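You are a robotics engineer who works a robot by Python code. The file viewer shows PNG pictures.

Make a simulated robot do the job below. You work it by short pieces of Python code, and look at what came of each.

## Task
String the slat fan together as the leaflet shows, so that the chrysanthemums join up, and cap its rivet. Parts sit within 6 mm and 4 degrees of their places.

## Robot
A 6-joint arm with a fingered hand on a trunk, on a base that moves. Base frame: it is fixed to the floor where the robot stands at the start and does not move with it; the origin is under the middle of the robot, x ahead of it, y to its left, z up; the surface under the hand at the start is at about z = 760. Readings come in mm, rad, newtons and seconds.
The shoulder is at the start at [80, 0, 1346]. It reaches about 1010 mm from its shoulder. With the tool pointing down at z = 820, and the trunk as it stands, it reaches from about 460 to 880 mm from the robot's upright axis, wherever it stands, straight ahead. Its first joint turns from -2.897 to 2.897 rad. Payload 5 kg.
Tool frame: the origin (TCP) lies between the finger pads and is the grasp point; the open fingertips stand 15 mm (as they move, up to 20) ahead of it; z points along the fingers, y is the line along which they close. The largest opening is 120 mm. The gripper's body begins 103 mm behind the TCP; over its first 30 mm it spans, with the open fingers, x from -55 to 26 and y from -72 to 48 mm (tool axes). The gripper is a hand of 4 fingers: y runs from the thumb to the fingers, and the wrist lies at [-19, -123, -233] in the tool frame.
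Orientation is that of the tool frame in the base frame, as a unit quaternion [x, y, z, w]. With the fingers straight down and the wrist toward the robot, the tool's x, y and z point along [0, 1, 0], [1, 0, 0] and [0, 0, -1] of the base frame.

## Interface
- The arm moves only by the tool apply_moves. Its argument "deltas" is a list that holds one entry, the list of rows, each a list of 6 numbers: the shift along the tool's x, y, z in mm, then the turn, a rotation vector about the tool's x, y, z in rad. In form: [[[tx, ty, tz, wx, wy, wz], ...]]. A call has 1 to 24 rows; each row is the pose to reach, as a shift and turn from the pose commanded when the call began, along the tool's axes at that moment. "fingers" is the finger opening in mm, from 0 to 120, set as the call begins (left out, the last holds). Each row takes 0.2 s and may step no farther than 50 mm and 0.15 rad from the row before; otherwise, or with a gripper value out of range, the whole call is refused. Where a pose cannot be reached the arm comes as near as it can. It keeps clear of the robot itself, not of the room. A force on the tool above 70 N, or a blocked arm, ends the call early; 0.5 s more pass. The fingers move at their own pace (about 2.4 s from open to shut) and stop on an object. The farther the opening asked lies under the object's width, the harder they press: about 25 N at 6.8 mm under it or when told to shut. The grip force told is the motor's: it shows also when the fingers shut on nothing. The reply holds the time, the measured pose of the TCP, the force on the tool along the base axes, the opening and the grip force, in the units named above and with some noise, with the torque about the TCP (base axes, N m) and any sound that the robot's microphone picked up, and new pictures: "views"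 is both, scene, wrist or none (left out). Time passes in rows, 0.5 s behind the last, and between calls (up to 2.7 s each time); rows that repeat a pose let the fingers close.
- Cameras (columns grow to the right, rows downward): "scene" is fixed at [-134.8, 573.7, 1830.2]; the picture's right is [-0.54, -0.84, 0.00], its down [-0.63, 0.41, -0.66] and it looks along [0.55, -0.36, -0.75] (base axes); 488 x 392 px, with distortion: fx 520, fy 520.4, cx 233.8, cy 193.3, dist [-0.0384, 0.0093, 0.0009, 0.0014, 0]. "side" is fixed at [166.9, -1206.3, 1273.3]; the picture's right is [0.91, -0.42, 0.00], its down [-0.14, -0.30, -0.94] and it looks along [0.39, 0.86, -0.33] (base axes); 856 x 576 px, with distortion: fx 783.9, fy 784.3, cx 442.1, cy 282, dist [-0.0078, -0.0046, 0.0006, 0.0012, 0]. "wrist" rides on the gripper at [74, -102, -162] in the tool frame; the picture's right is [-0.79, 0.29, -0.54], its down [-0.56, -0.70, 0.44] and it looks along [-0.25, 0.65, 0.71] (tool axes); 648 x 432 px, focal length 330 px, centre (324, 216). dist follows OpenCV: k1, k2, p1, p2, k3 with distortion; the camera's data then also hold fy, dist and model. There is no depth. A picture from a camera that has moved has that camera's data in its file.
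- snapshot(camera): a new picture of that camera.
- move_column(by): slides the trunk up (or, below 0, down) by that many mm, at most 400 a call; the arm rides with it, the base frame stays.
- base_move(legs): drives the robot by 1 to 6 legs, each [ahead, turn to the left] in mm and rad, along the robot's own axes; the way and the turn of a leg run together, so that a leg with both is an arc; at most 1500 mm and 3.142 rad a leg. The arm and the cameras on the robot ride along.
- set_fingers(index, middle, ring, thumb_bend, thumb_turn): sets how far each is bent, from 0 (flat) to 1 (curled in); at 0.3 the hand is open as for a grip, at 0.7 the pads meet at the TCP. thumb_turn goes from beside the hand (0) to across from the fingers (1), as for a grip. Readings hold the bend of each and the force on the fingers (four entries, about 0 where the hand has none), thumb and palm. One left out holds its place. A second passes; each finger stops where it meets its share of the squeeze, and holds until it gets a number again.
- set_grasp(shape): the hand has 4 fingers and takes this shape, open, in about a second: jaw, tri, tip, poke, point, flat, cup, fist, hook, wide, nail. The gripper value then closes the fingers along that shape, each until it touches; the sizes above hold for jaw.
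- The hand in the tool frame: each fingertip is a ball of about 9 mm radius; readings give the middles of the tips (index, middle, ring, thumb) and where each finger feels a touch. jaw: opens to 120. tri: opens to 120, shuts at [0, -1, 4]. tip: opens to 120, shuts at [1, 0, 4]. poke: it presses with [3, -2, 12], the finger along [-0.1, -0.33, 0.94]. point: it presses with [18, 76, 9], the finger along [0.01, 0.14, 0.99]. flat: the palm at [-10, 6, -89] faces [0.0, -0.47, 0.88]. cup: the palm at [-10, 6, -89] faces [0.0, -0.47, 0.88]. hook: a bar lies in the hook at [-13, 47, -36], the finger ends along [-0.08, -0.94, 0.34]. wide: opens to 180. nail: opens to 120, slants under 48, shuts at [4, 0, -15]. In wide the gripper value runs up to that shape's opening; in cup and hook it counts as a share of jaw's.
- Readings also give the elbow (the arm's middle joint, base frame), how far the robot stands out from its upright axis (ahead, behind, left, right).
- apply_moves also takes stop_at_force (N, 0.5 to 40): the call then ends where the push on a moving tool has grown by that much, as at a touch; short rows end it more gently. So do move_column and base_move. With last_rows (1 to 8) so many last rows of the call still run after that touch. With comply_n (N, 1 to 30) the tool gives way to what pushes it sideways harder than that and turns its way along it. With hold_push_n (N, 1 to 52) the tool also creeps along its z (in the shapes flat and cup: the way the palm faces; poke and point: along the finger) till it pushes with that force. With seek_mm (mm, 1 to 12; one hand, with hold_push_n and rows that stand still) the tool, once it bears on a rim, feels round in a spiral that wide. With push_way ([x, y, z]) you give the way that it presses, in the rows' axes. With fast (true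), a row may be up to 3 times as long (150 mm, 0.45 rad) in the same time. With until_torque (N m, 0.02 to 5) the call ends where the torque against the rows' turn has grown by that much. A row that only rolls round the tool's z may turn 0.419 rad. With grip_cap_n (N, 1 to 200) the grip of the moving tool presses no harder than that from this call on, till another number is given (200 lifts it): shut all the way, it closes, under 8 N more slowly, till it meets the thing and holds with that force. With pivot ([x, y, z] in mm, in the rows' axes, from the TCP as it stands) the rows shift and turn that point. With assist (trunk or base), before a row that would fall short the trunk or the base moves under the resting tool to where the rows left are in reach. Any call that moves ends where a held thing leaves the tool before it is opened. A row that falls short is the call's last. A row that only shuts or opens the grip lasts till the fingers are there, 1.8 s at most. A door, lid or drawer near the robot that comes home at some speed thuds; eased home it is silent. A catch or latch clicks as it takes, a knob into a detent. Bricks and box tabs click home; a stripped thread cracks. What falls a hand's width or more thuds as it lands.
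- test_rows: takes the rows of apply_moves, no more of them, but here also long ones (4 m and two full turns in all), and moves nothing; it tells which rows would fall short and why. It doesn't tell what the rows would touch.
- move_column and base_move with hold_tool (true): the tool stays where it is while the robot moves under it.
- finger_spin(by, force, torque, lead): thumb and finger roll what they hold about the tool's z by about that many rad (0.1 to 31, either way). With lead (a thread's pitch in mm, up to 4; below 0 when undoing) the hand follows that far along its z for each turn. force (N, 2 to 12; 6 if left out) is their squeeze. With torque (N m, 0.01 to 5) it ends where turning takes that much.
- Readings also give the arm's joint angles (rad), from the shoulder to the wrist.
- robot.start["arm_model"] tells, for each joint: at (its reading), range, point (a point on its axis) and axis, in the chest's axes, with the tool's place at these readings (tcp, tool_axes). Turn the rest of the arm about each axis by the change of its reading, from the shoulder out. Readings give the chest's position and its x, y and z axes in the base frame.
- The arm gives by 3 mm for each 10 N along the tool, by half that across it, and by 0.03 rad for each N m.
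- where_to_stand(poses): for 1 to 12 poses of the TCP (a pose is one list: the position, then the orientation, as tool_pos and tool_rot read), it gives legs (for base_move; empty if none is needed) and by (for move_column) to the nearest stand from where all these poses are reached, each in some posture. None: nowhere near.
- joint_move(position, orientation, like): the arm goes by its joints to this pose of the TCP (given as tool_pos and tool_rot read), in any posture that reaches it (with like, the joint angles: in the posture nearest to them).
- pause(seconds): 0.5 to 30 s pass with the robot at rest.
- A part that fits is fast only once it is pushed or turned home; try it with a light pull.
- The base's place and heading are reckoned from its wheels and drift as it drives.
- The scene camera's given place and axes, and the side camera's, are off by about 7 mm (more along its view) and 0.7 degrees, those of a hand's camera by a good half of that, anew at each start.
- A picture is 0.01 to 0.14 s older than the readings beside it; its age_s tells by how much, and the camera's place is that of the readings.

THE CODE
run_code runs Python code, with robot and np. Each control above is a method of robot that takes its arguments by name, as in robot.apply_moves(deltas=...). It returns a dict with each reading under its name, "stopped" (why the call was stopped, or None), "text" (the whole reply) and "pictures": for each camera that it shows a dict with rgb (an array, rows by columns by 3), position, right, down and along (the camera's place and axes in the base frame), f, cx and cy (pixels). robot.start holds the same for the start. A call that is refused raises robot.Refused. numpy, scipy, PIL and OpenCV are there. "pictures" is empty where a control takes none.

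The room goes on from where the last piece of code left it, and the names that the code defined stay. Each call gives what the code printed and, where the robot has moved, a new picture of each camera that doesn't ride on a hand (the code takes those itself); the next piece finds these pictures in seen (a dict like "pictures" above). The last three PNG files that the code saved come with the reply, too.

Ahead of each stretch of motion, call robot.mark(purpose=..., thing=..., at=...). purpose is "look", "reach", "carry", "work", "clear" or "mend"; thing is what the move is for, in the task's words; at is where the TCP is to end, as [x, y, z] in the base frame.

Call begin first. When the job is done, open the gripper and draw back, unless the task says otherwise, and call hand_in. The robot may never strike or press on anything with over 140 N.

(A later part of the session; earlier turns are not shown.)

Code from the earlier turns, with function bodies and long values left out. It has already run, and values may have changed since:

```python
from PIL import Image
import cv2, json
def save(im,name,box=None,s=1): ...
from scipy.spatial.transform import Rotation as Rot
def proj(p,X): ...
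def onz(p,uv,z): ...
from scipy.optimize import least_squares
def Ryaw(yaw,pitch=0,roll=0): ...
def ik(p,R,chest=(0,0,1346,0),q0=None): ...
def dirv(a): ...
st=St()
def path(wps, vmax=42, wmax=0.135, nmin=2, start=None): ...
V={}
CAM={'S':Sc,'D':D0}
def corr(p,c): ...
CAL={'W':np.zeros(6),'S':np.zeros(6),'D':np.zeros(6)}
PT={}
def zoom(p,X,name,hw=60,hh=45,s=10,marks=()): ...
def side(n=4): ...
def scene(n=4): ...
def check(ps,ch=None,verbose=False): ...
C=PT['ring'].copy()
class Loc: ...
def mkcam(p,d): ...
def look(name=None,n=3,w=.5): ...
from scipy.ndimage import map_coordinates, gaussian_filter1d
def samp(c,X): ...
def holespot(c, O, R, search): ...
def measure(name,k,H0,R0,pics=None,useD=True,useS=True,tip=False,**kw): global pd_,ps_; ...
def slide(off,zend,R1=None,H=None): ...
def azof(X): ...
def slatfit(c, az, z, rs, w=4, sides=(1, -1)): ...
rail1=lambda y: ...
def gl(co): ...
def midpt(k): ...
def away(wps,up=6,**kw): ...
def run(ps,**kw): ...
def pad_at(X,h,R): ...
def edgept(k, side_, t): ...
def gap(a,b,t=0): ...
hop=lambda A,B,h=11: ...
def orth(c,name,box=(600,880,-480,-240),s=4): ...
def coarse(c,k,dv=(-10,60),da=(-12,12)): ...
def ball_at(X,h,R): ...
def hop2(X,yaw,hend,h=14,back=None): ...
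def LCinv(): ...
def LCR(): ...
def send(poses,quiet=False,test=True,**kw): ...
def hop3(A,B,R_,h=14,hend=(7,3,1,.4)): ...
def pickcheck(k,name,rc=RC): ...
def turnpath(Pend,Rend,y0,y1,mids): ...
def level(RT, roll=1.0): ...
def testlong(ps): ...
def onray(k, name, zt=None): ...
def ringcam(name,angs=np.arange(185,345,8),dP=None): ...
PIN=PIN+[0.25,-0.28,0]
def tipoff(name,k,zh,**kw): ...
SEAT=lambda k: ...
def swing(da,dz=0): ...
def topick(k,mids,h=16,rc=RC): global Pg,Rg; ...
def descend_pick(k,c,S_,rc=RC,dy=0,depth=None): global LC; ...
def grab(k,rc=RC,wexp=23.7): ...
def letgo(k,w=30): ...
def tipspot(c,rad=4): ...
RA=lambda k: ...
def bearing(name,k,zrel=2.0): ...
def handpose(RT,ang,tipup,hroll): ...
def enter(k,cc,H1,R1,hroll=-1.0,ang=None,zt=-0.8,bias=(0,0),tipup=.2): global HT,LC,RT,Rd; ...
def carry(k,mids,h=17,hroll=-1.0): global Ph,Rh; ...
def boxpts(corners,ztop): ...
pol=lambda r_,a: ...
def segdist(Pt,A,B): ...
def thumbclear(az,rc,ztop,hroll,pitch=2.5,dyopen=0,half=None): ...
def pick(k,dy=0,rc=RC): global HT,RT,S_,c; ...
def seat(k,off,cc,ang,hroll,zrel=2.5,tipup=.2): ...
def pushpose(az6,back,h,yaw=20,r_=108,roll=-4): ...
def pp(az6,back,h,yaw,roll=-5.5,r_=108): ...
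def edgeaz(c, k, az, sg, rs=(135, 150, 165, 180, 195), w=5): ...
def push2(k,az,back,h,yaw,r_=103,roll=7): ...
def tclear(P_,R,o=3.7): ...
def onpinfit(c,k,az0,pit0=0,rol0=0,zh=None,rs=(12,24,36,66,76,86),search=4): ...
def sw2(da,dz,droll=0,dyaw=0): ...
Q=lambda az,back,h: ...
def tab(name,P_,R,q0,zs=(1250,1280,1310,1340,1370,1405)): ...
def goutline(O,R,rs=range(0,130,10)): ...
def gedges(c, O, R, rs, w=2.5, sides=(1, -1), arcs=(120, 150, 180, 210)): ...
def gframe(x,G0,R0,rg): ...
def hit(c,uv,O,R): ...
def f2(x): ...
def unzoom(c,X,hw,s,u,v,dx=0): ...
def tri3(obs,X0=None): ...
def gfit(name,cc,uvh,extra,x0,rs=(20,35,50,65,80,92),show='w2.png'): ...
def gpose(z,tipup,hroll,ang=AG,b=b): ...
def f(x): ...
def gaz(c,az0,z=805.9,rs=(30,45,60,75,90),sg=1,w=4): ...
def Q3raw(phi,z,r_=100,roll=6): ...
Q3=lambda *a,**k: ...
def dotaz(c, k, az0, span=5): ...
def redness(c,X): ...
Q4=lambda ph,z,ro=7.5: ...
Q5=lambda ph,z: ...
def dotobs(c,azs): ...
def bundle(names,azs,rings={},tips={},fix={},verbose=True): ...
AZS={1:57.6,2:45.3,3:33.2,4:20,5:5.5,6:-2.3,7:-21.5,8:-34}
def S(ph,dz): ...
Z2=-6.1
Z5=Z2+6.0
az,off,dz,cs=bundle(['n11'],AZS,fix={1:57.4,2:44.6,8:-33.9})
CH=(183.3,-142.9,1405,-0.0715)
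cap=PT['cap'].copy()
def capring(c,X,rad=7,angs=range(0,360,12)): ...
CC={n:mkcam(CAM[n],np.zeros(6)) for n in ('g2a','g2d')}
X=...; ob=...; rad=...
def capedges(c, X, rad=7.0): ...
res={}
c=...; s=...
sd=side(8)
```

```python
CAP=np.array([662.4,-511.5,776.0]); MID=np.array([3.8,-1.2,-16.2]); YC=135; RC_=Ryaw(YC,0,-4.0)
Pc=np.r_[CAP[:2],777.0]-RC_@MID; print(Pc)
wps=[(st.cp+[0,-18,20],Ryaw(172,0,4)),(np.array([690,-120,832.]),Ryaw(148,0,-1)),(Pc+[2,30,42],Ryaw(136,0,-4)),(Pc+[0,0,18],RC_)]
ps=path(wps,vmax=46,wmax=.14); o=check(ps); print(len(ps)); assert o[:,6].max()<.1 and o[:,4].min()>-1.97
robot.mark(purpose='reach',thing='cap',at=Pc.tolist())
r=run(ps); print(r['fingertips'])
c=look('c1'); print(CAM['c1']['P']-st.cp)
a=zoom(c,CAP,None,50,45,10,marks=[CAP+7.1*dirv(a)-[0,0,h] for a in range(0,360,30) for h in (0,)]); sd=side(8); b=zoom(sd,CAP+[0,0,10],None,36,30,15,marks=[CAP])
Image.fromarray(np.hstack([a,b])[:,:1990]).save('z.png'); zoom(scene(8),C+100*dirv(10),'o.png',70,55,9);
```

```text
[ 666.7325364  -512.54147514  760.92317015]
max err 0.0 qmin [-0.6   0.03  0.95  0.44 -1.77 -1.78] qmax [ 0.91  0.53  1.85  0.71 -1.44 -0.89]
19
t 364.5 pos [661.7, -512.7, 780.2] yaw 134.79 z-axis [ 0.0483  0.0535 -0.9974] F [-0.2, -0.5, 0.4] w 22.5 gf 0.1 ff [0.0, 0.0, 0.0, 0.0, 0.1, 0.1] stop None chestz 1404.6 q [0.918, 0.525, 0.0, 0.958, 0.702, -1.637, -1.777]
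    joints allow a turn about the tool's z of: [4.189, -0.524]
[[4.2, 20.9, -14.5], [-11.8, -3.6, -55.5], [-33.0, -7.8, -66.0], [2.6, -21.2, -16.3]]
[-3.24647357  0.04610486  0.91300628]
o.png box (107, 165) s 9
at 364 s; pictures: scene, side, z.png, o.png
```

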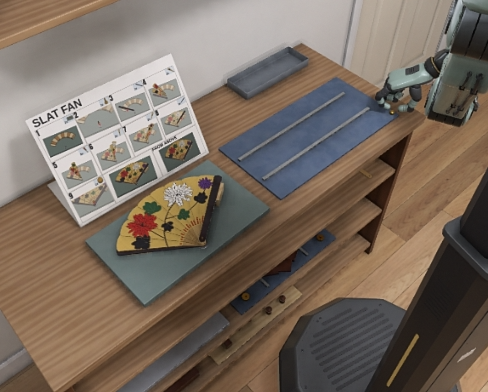

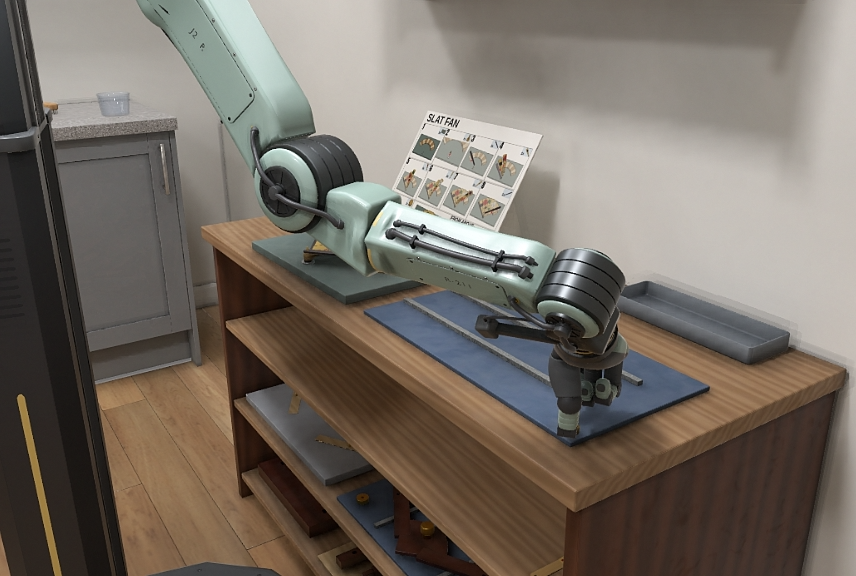

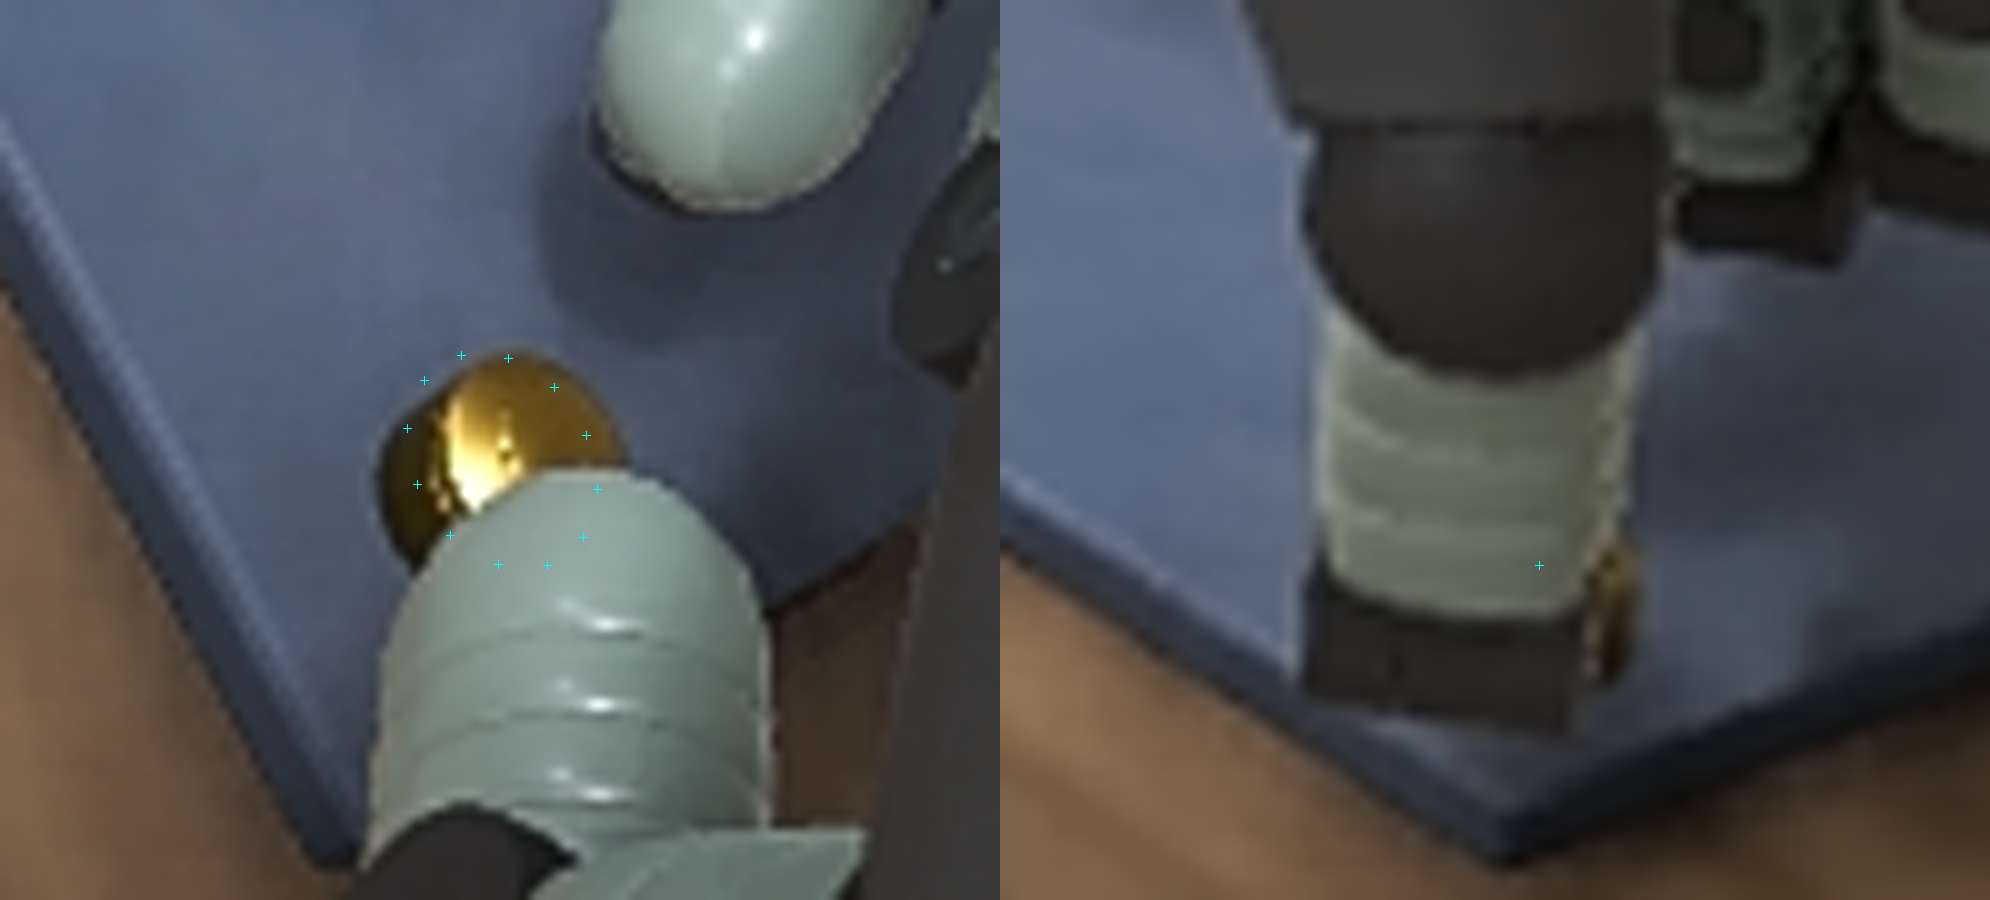

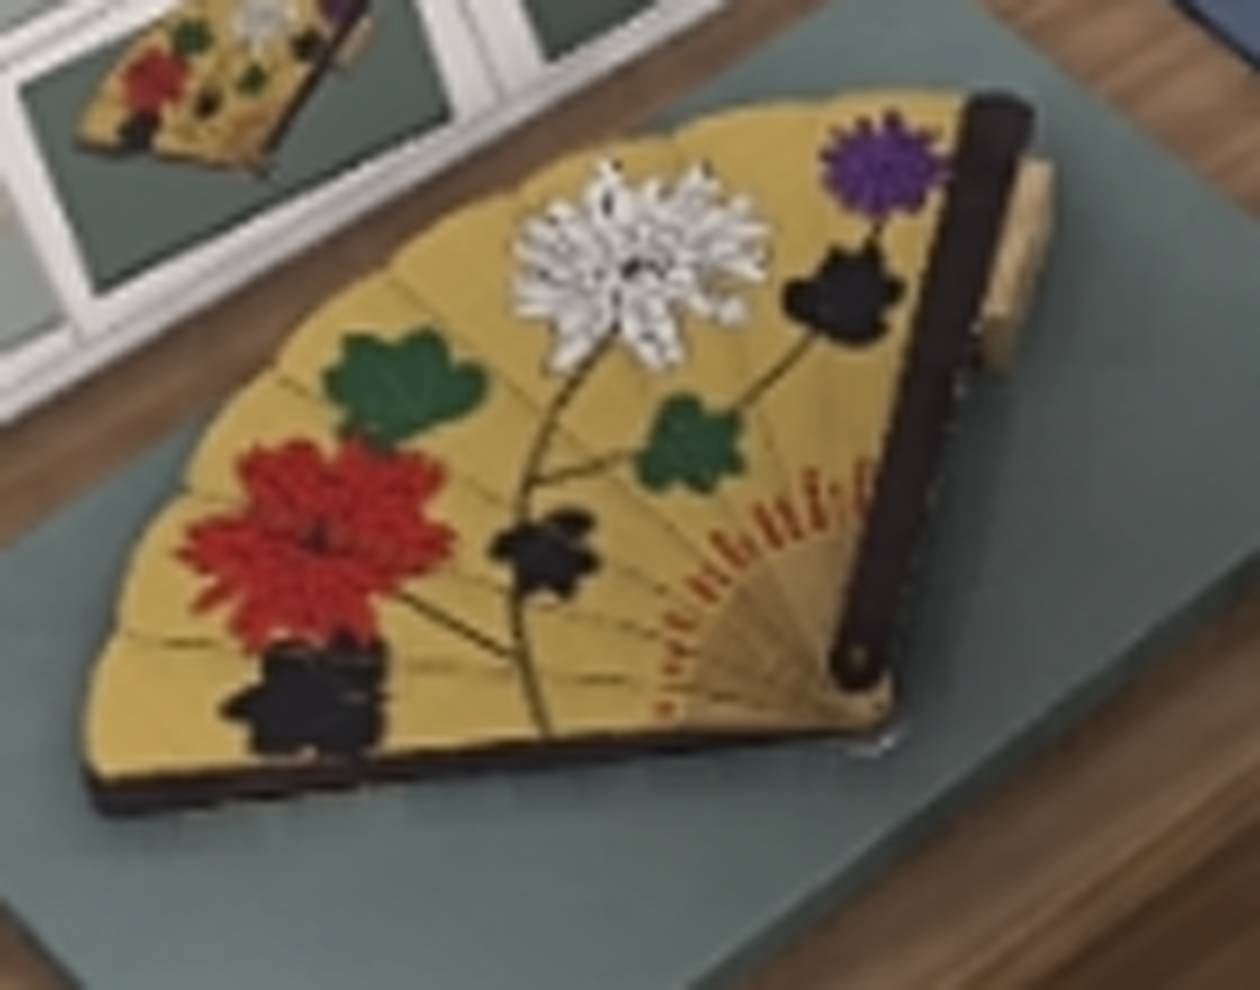

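```python
def capfit(c,X0,z,rad=7.1,show=None):
    X=np.array(X0,float); X[2]=z
    for it in range(3):
        u0=proj(c,X); top=[]; im=c['rgb'].astype(float)
        for a in np.arange(0,360,8):
            t=np.arange(3.5,10,.1); uv=proj(c,X+t[:,None]*dirv(a)); s=np.stack([map_coordinates(im[...,i],[uv[:,1],uv[:,0]],order=1,mode='nearest') for i in range(3)],-1)
            gold=(s[:,0]-s[:,2]>32)|(s[:,0]>215); 
            if gold[0] and (~gold).any():
                i=np.argmax(~gold); e=s[min(i+12,len(t)-1)]
                if e[2]>e[0]+8 and e[2]>=e[1]: top.append(uv[i])      # rim against the blue mat only
        s=least_squares(lambda x:[np.linalg.norm(onz(c,uv,z)[:2]-x)-rad for uv in top],X[:2],loss='soft_l1',f_scale=.2); X[:2]=s.x
    print('cap',X.round(2),len(top),'sd %.2f'%s.fun.std())
    if show: zoom(c,X,show,40,36,14,marks=[X+rad*dirv(a)-[0,0,h] for a in range(0,360,30) for h in (0,7.9)])
    return X
c=mkcam(CAM['c1'],np.zeros(6)); X=capfit(c,onz(c,proj(c,CAP)+[2.8,-.3],776),776.,show='z.png'); print('in tool',(c['RR'].T@(X-c['P'])).round(2),c['P'],st.p,st.cp)
for k in ('matNR',): print(proj(c,PT[k]+[0,0,1.4]))
```

```text
cap [ 664.49 -512.32  776.  ] 18 sd 0.16
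z.png box (280, 248) s 14
in tool [-0.59  0.56  3.88] [ 663.48606283 -512.49537027  779.83617643] [ 661.7 -512.7  780.2] [ 666.7325364  -512.54147514  778.92317015]
[302.37367686 323.30184343]
at 364 s; pictures: z.png
```

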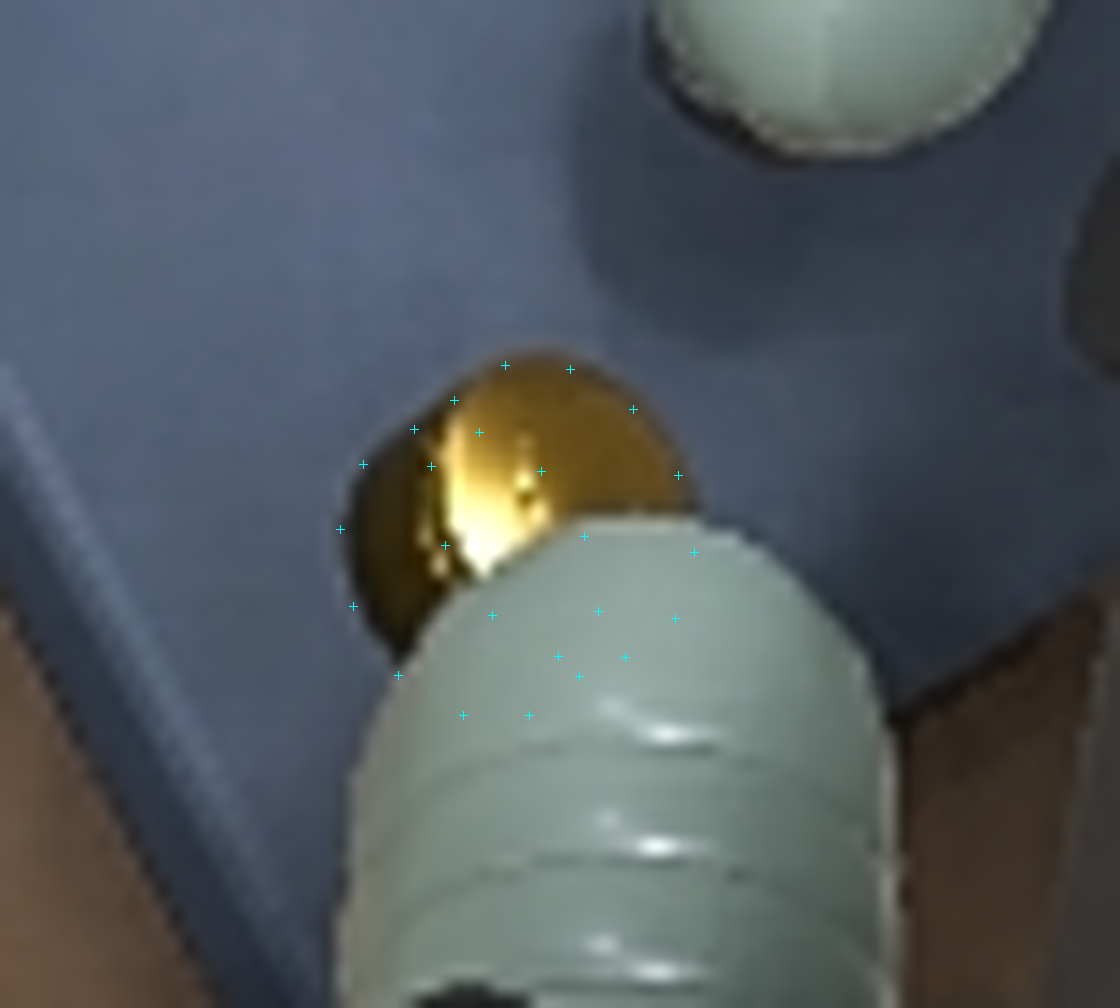

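```python
Xc=X+[.3,0,0]; st.cp=c['P'].copy(); st.cR=Rot.from_matrix([st.cR,c['RR']]).mean().as_matrix(); LC=Loc(c['P'],c['RR'])
Pc=np.r_[Xc[:2],777.6]-RC_@MID; d=Pc-c['P']; print(d.round(2))
ps=[LC(c['P']+d*[.7,.7,.12],RC_),LC(c['P']+d*[1,1,.4],RC_),LC(c['P']+d*[1,1,.72],RC_),LC(c['P']+d*[1,1,.92],RC_),LC(Pc,RC_)]
r=send(ps); print(r['fingertips'])
look('c2'); c=mkcam(CAM['c2'],np.zeros(6)); X=capfit(c,Xc,776.,show='z.png'); print('in tool',(c['RR'].T@(X-c['P'])).round(2),c['P'],st.p,st.cp)
sc=scene(8); sd=side(8); Image.fromarray(np.hstack([zoom(sc,X,None,16,16,28,marks=[CAP]),zoom(sd,X,None,32,32,14,marks=[CAP])])).save('o.png')
```

```text
[  5.63  -0.86 -18.31]
t 365.7 pos [669.0, -513.9, 762.1] yaw 134.57 z-axis [ 0.0479  0.0471 -0.9977] F [0.5, -0.5, 2.5] w 22.8 gf 0.0 ff [0.1, 0.0, 0.1, 0.0, 3.0, 0.0] stop None chestz 1405.5 q [0.908, 0.55, 0.0, 0.86, 0.696, -1.571, -1.817]
    touch: [-, -, -, [1.9, -21.7, -6.6]]
    joints allow a turn about the tool's z of: [3.84, -0.349]
[[4.2, 20.9, -14.5], [-11.8, -3.6, -55.5], [-33.0, -7.8, -66.0], [2.1, -21.0, -17.0]]
cap [ 663.56 -512.42  776.  ] 20 sd 0.16
z.png box (288, 238) s 14
in tool [  4.47  -2.1  -14.43] [ 668.89225218 -513.44594151  761.75069755] [ 669.  -513.9  762.1] [ 669.12015848 -513.36033701  761.52317015]
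at 366 s; pictures: scene, side, z.png, o.png
```

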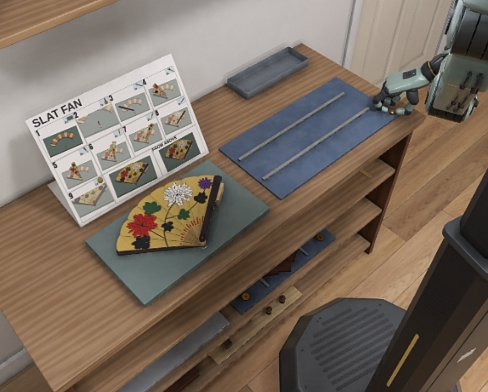

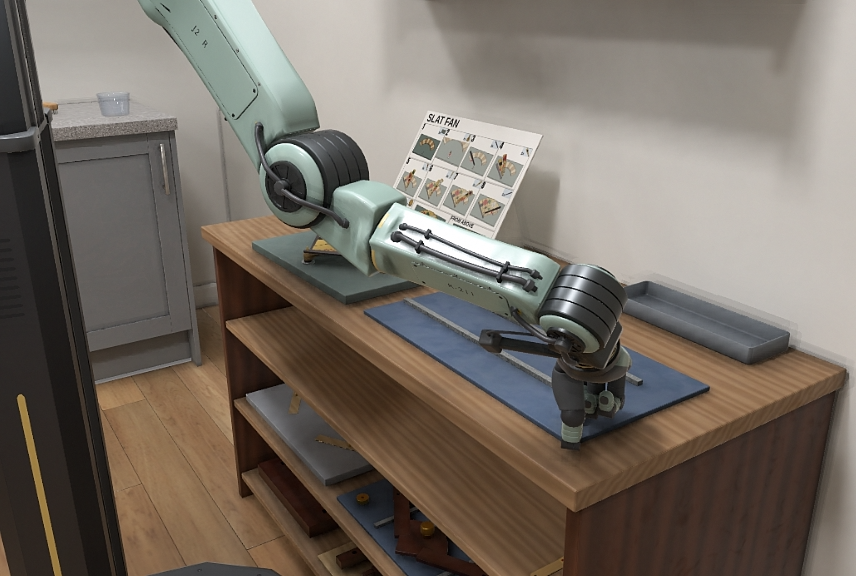

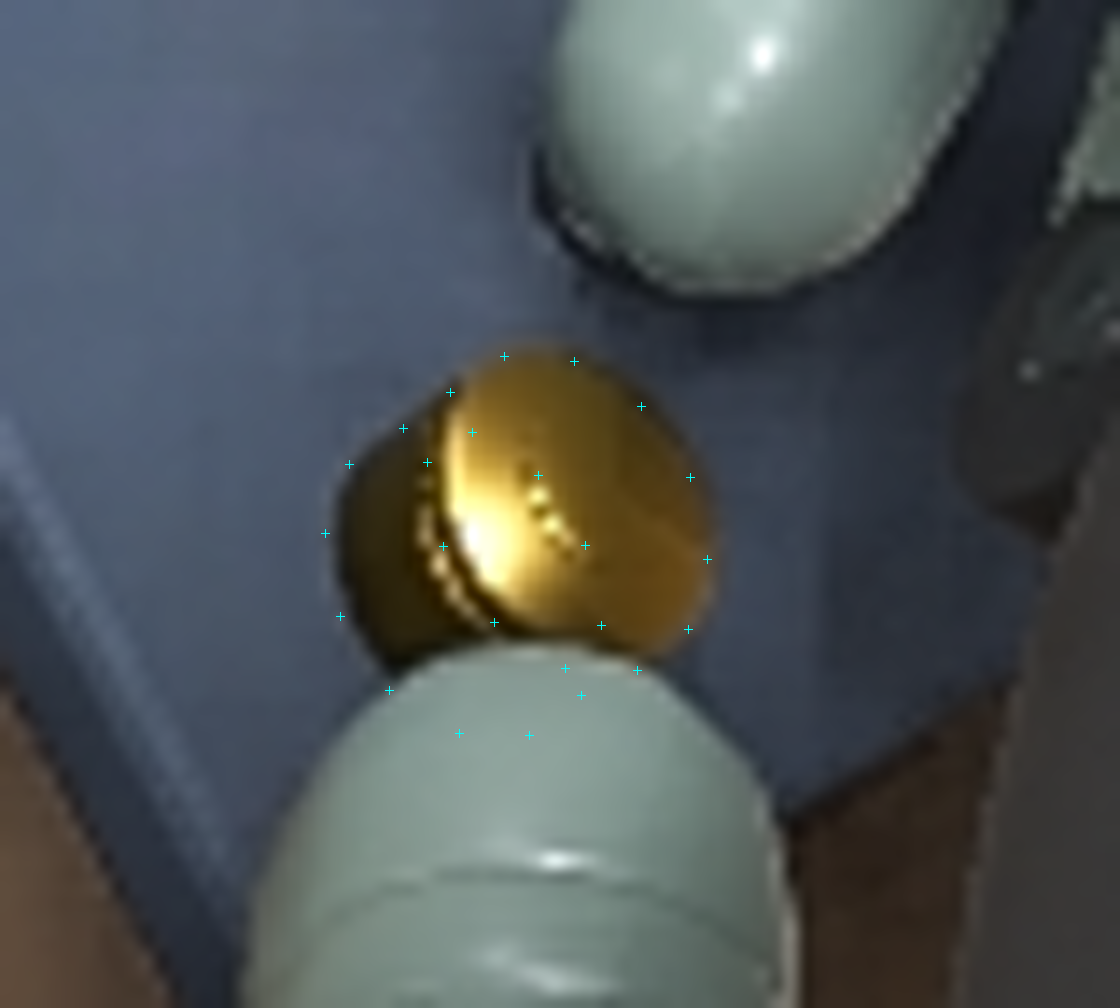

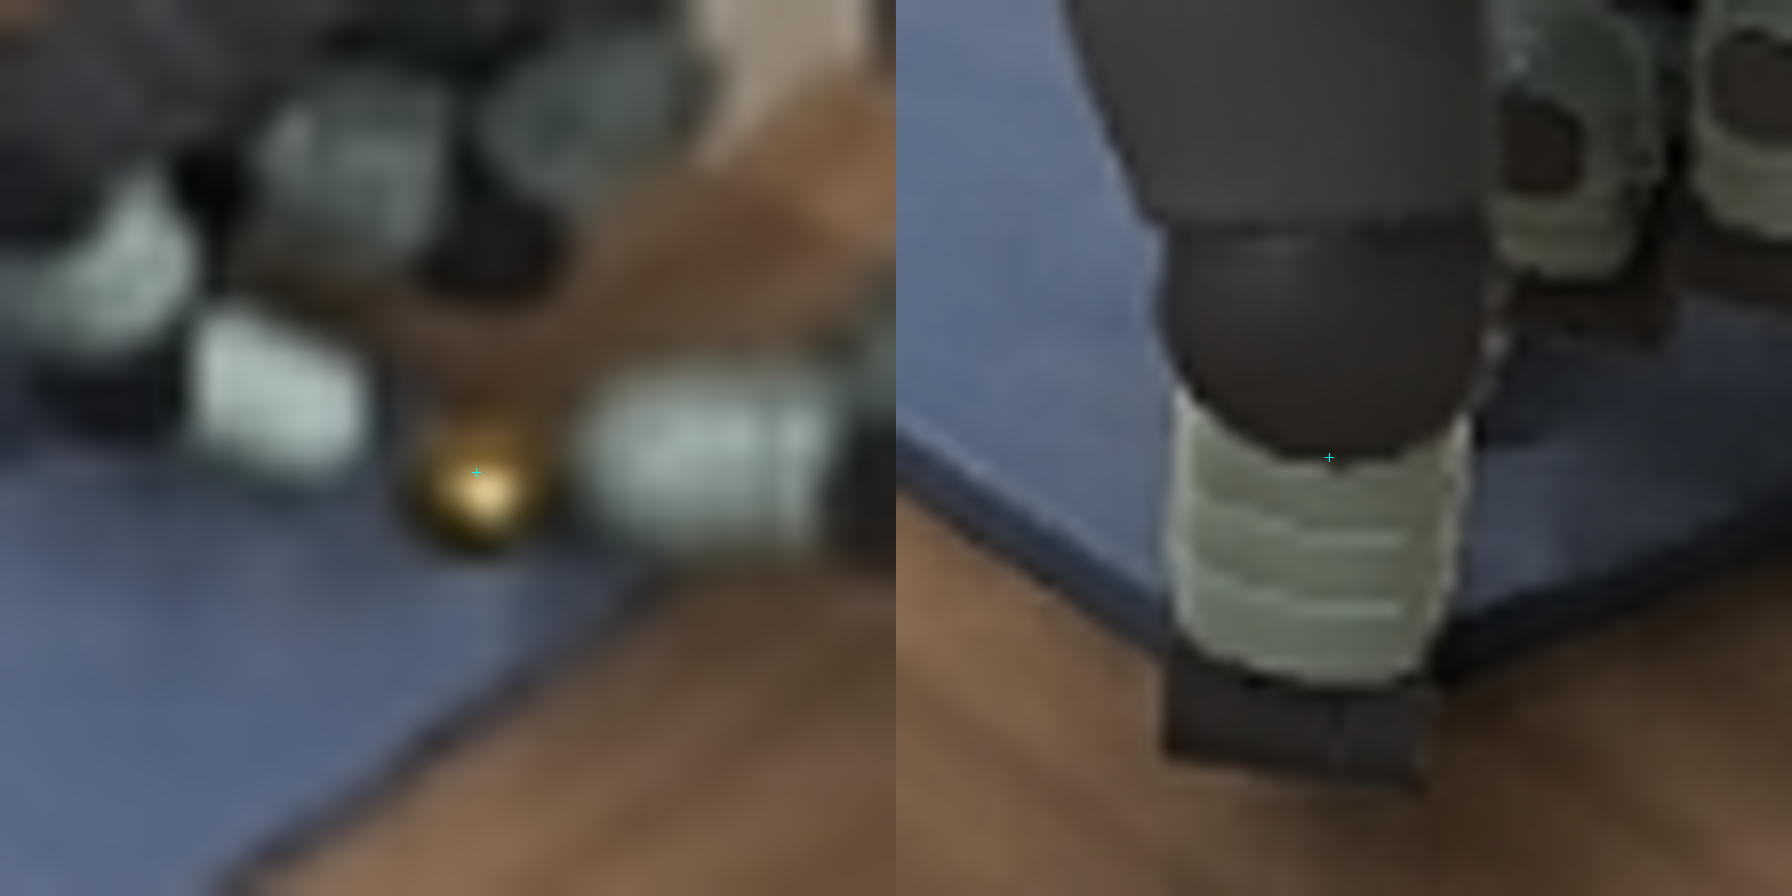

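```python
g=np.array([1.9,-21.7,-6.6]); Rn=st.cR@Rot.from_euler('x',3.0,degrees=True).as_matrix(); Pn=st.cp+st.cR@g-Rn@g+[0,0,.35]
r=send([(Pn,Rn)])
r=send([(st.cp,st.cR)],fingers=0,grip_cap_n=5); ff=r['finger forces']; print(r['fingertips'])
c=look('c3'); a=cv2.resize(c['rgb'][225:325,280:380],None,fx=9,fy=9,interpolation=cv2.INTER_CUBIC); b=a*0
if 7<r['gripper_width']<15 and ff[0]>1.5 and ff[4]>1.5:
    Pa=st.cp.copy(); Ra=st.cR.copy(); robot.mark(purpose='carry',thing='cap',at=[PIN[0]+3,PIN[1]-2,800.])
    r=send([(Pa+[0,0,z],Ra) for z in (2,7,14,20,24)]); print(r['fingertips'])
    c=look('c4'); b=cv2.resize(c['rgb'][225:325,280:380],None,fx=9,fy=9,interpolation=cv2.INTER_CUBIC)
Image.fromarray(np.hstack([a,b])).save('z.png')
```

```text
t 366.3 pos [669.7, -512.5, 761.2] yaw 134.71 z-axis [ 0.0112  0.0061 -0.9999] F [-0.4, 0.4, 3.0] w 22.9 gf 0.0 ff [1.9, 0.1, 0.0, 0.0, 0.7, 0.0] stop None chestz 1405.5 q [0.887, 0.536, 0.0, 0.908, 0.648, -1.569, -1.782]
    touch: [[9.2, 15.2, -6.2], -, -, [3.0, -21.0, -6.0]]
    joints allow a turn about the tool's z of: [3.84, -0.524]
t 367.0 pos [669.9, -512.5, 761.4] yaw 134.71 z-axis [ 0.0112  0.0061 -0.9999] F [1.4, 1.1, 2.6] w 13.0 gf 2.3 ff [3.8, 0.0, 0.1, 0.1, 1.3, 0.0] stop None chestz 1405.5 q [0.887, 0.536, 0.0, 0.908, 0.648, -1.569, -1.782]
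    mean force: [0.52, 0.8, 3.04]
    touch: [[8.8, 8.6, -7.9], -, -, [4.0, -8.7, -13.3]]
    joints allow a turn about the tool's z of: [3.84, -0.524]
[[4.9, 14.1, -15.1], [-11.8, -3.6, -55.5], [-33.0, -7.8, -66.0], [3.1, -15.8, -15.5]]
at 367 s; pictures: scene, side, z.png
```

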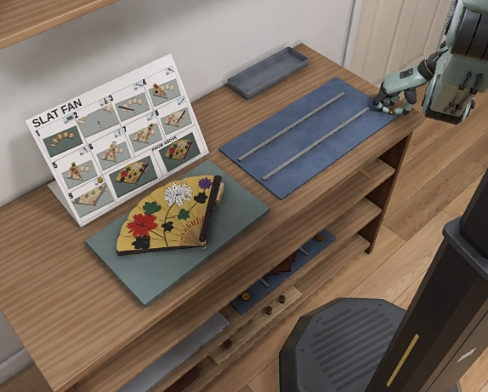

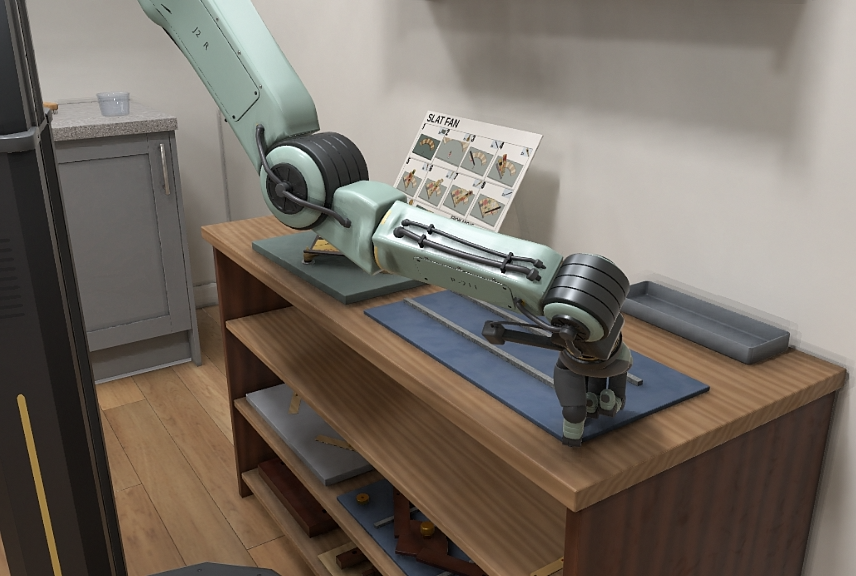

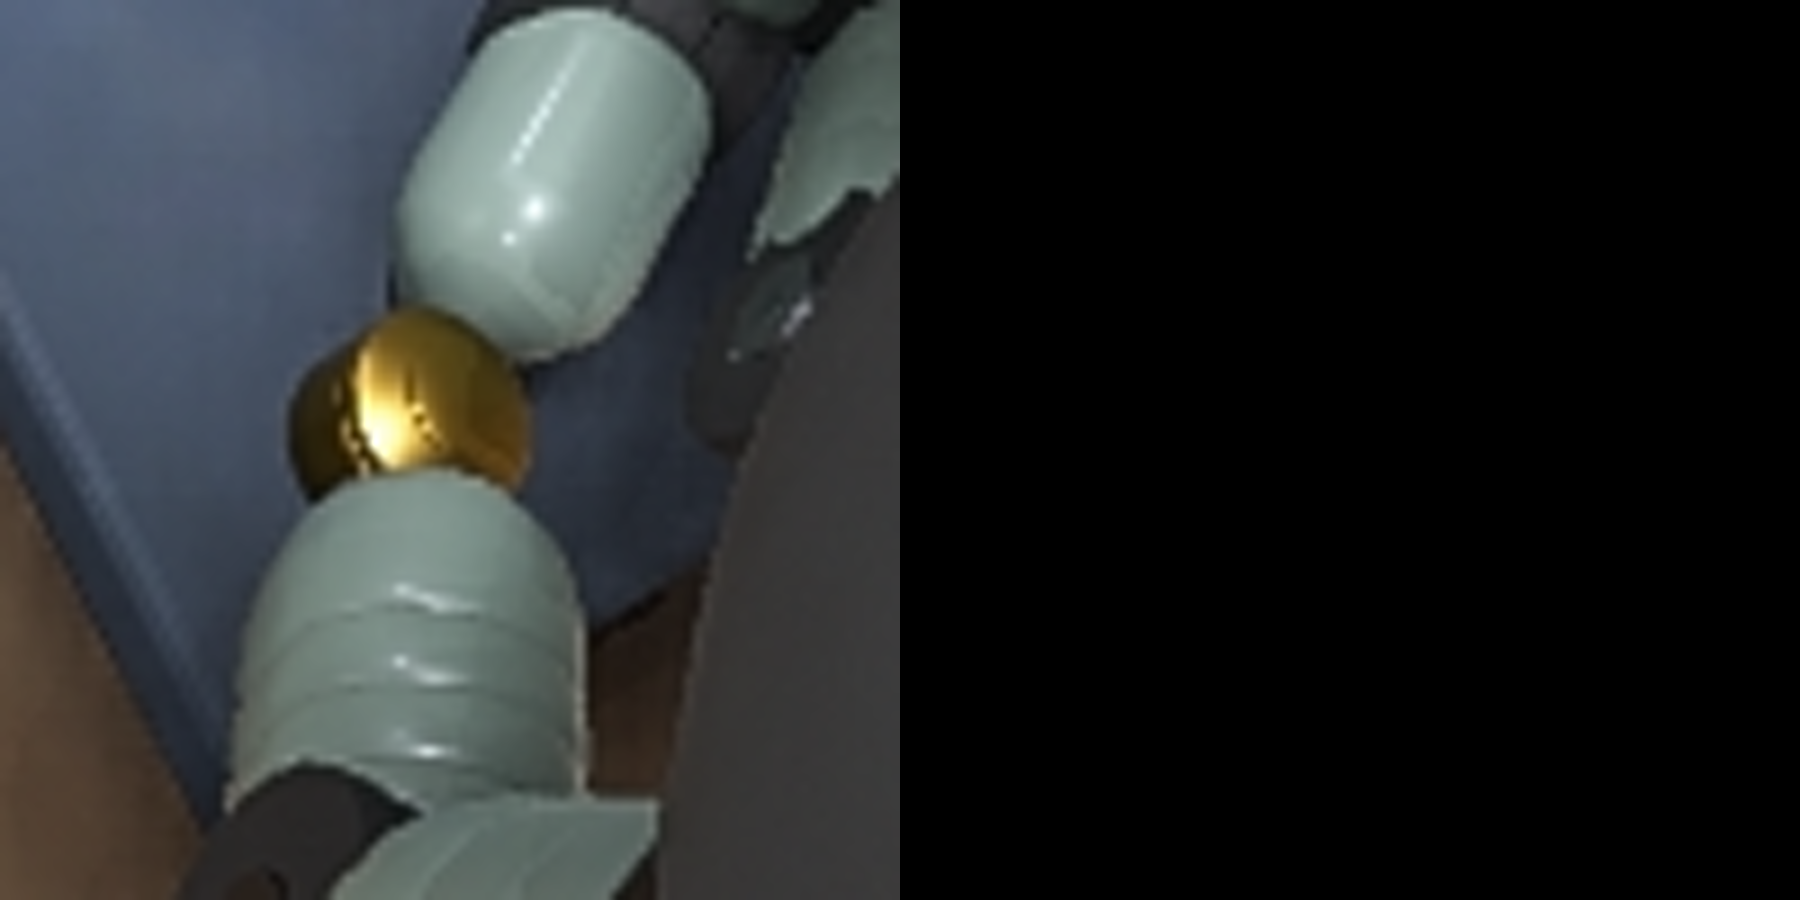

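```python
Pa=st.cp.copy(); Ra=st.cR.copy(); robot.mark(purpose='carry',thing='cap',at=[PIN[0]+3,PIN[1]-2,800.])
r=send([(Pa+[0,0,z],Ra) for z in (.4,1.5,5,11,17,20)]); print(r['fingertips'])
c=look('c4'); b=cv2.resize(c['rgb'][225:325,280:380],None,fx=9,fy=9,interpolation=cv2.INTER_CUBIC)
Image.fromarray(np.hstack([a,b])).save('z.png')
```

```text
t 368.5 pos [668.2, -513.2, 779.6] yaw 134.71 z-axis [ 0.0105  0.0043 -0.9999] F [0.2, -0.5, 0.2] w 9.0 gf 3.3 ff [2.7, 0.0, 0.0, 0.0, 2.5, 0.0] stop None chestz 1405.6 q [0.887, 0.517, 0.0, 0.995, 0.648, -1.623, -1.742]
    touch: [[6.0, 5.9, -13.9], -, -, [4.4, -7.6, -13.7]]
    joints allow a turn about the tool's z of: [4.014, -0.698]
[[5.0, 13.5, -14.9], [-11.1, -4.0, -63.8], [-32.9, -7.1, -73.3], [3.1, -15.7, -17.0]]
at 368 s; pictures: scene, side, z.png
```

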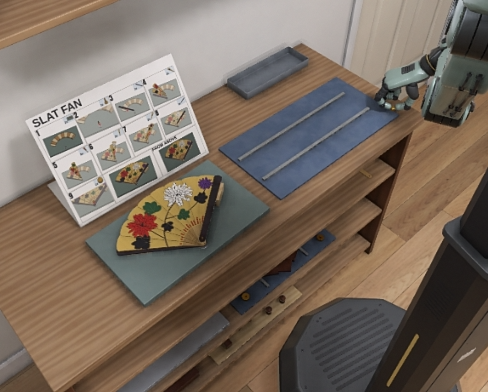

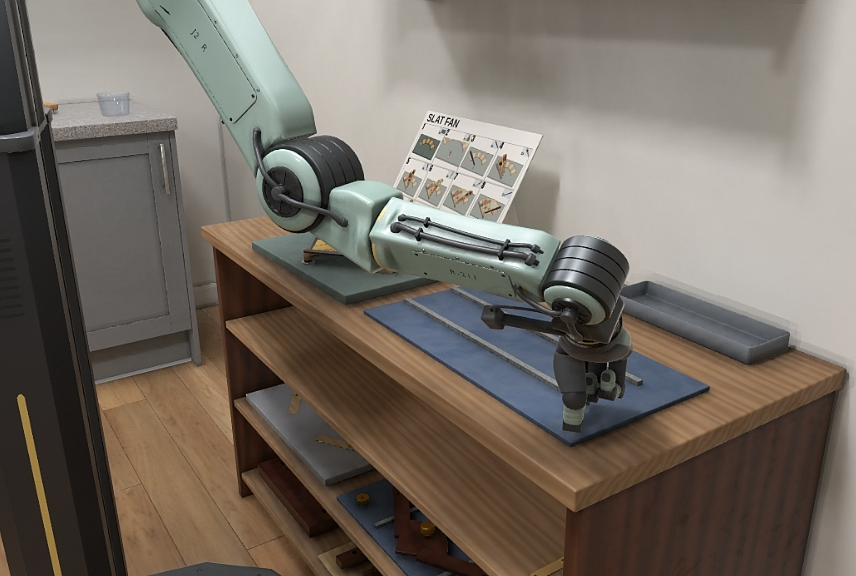

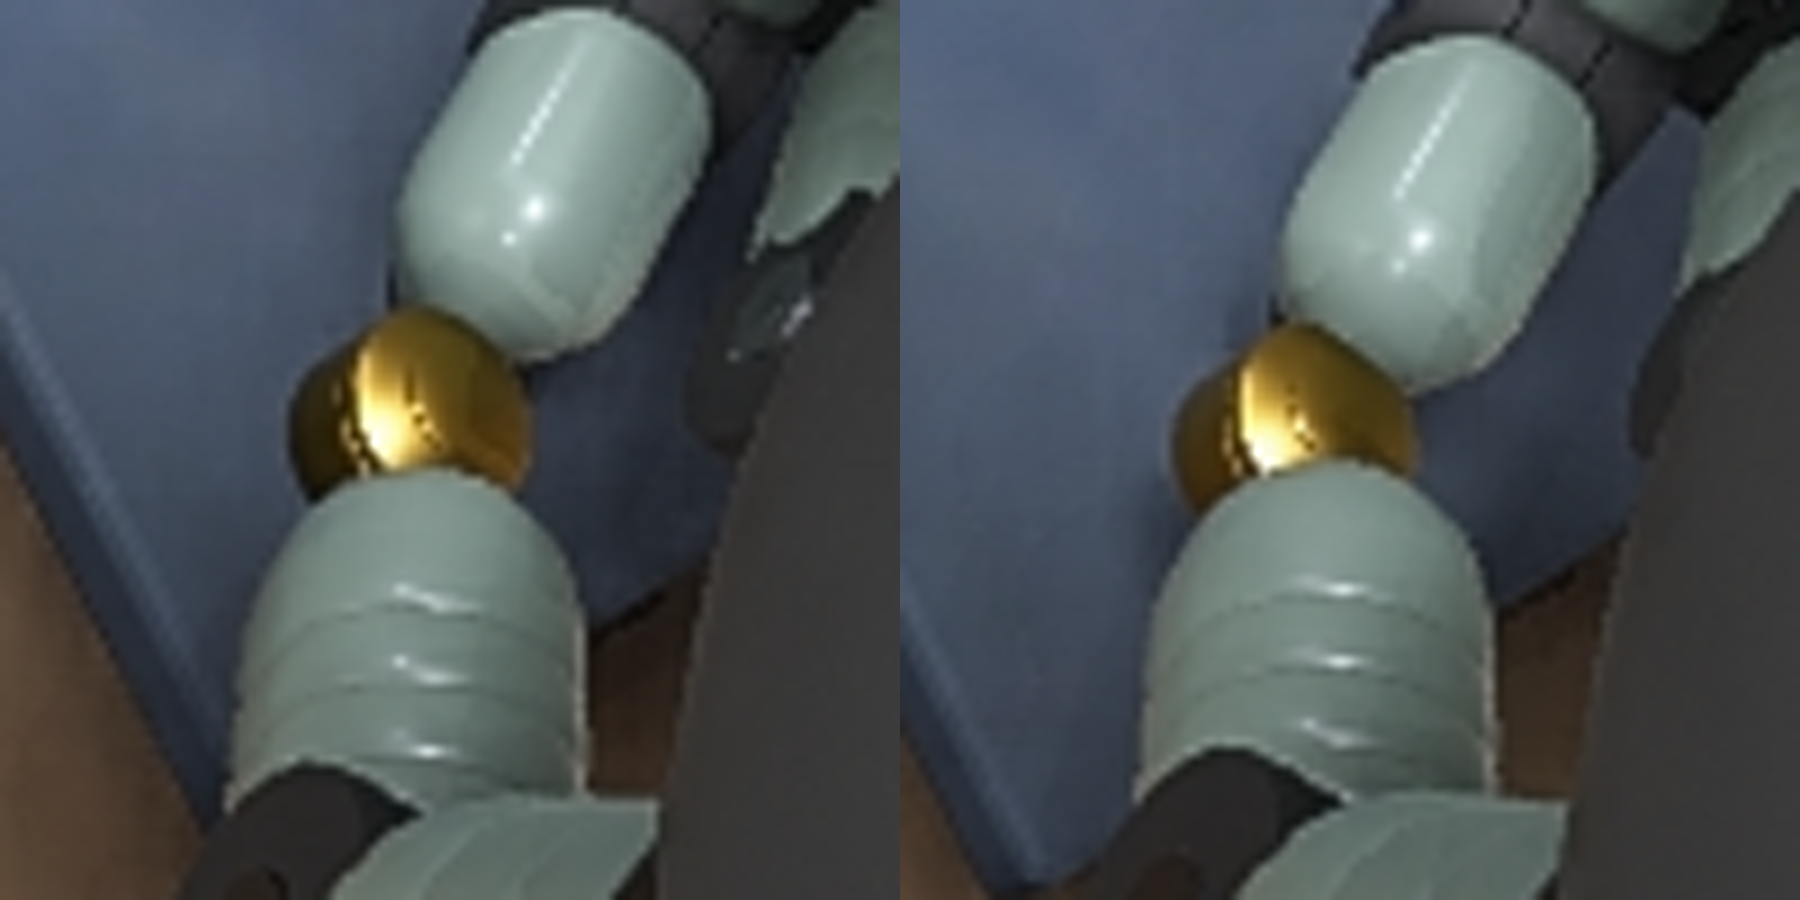

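```python
CT=np.array([4.3,-1.0,-13.3])   # cap rim centre in tool
def Qcap(xy,zb,yaw=136,roll=0):
    R=Ryaw(yaw,0,roll); B=CT+[0,0,7.7]
    return (np.r_[xy[:2],zb]-R@B,R)
hov=Qcap(PIN,PIN[2]+10)
print(hov[0])
ps=path([(np.array([680,-440,822.]),Ryaw(137)),(np.array([680,-120,836.]),Ryaw(143)),(np.array([575,170,836.]),Ryaw(138)),(hov[0]+[0,0,5],hov[1]),hov],vmax=42)
print(len(ps)); o=check(ps,verbose=True)
c=look('c5',3)
save(V['c5']['rgb'],'w.png',s=2)
```

```text
[543.86053174 234.5627676  818.1566323 ]
21
[[ 0.87  0.49  1.06  0.65 -1.66 -1.71  0.  ]
 [ 0.83  0.44  1.21  0.65 -1.71 -1.63  0.  ]
 [ 0.77  0.37  1.36  0.66 -1.76 -1.55  0.  ]
 [ 0.72  0.3   1.48  0.66 -1.77 -1.49  0.  ]
 [ 0.66  0.23  1.58  0.66 -1.77 -1.43  0.  ]
 [ 0.59  0.17  1.67  0.66 -1.76 -1.37  0.  ]
 [ 0.51  0.12  1.74  0.65 -1.74 -1.3   0.  ]
 [ 0.42  0.07  1.81  0.64 -1.7  -1.24  0.  ]
 [ 0.33  0.03  1.85  0.62 -1.67 -1.17  0.  ]
 [ 0.23  0.    1.89  0.6  -1.62 -1.1   0.  ]
 [ 0.12 -0.02  1.91  0.57 -1.57 -1.02  0.  ]
 [ 0.01 -0.05  1.95  0.53 -1.51 -0.92  0.  ]
 [-0.11 -0.08  1.98  0.48 -1.46 -0.81  0.  ]
 [-0.23 -0.11  2.01  0.42 -1.4  -0.7   0.  ]
 [-0.35 -0.13  2.03  0.35 -1.35 -0.57  0.  ]
 [-0.49 -0.15  2.04  0.27 -1.31 -0.44  0.  ]
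 [-0.62 -0.15  2.04  0.19 -1.28 -0.3   0.  ]
 [-0.75 -0.13  2.02  0.1  -1.26 -0.16  0.  ]
 [-0.88 -0.1   1.99  0.01 -1.25 -0.02  0.  ]
 [-0.97 -0.07  1.95 -0.06 -1.23  0.09  0.  ]
 [-1.   -0.07  1.91 -0.08 -1.2   0.13  0.  ]]
max err 0.0 qmin [-1.   -0.15  1.06 -0.08 -1.77 -1.71] qmax [ 0.87  0.49  2.04  0.66 -1.2   0.13]
at 368 s; pictures: w.png
```

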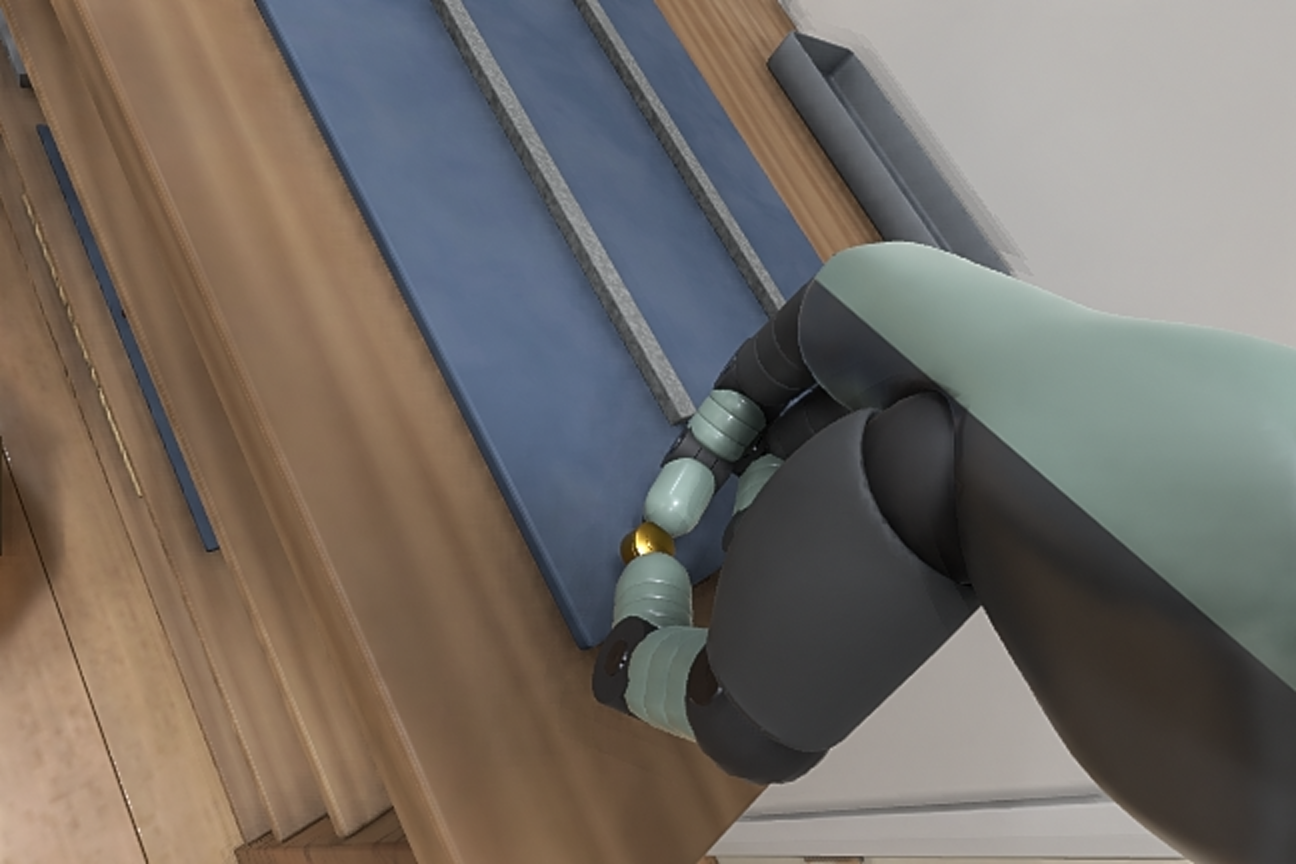

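```python
D0=side(12); S0=scene(12)
robot.mark(purpose='carry',thing='cap',at=[float(x) for x in hov[0]])
r=send(ps)
c=look('k1',4); D1=side(12); S1=scene(12)
print(r['text'])
a=zoom(D0,PIN+[0,0,4],None,24,24,16,marks=[PIN]); b=zoom(D1,PIN+[0,0,4],None,24,24,16,marks=[PIN])
save(np.hstack([a,b]),'d.png')
a=zoom(S0,PIN+[0,0,4],None,24,24,16,marks=[PIN]); b=zoom(S1,PIN+[0,0,4],None,24,24,16,marks=[PIN])
save(np.hstack([a,b]),'s.png')
zoom(c,PIN,'w.png',70,60,9,marks=[PIN,c['P']+c['RR']@CT])
```

```text
t 373.1 pos [546.1, 235.7, 817.2] yaw 135.59 z-axis [ 0.0037 -0.0015 -1.    ] F [0.9, -0.7, 0.4] w 7.1 gf 2.8 ff [1.8, 0.0, 0.0, 0.0, 2.3, 0.0] stop None chestz 1405.7 q [-1.002, -0.063, 0.0, 1.901, -0.091, -1.197, 0.14]
    touch: [[5.7, 4.8, -8.8], -, -, [7.3, -9.0, -8.1]]
    joints allow a turn about the tool's z of: [1.571, -2.094]
time: 373.1
tool_pos: [546.1, 235.7, 817.2]
tool_rot: [0.378, 0.926, 0.0, 0.002]
wrist_force: [0.9, -0.7, 0.4]
wrist_torque: [-0.02, 0.0, 0.01]
gripper_width: 7.1
gripper_force: 2.8
shape: nail
bend: [0.74, 0.99, 1.0, 0.48, 1.0]
finger forces: [1.8, 0.0, 0.0, 0.0, 2.3, 0.0]
fingertips: [[4.7, 11.2, -15.3], [-10.4, -2.7, -66.8], [-32.0, -6.3, -76.5], [3.9, -14.9, -17.0]]
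touch: [[5.7, 4.8, -8.8], -, -, [7.3, -9.0, -8.1]]
joint angles: [-1.002, -0.063, 0.0, 1.901, -0.091, -1.197, 0.14]
elbow: [269.8, -134.4, 998.6]
joints allow a turn about the tool's z of: [1.571, -2.094]
trunk travel left (down, up): [-685.0, 155.0]
robot x, y, heading: [185.7, -138.8, -0.071]
stands out: [403.0, 296.0, 459.0, 338.0]
chest position: [183.1, -140.9, 1405.7]
chest axes: [[0.9974, -0.0718, 0.0001], [0.0718, 0.9974, 0.0001], [-0.0001, -0.0001, 1.0]]
w.png box (242, 223) s 9
at 373 s; pictures: scene, side, d.png, s.png, w.png
```

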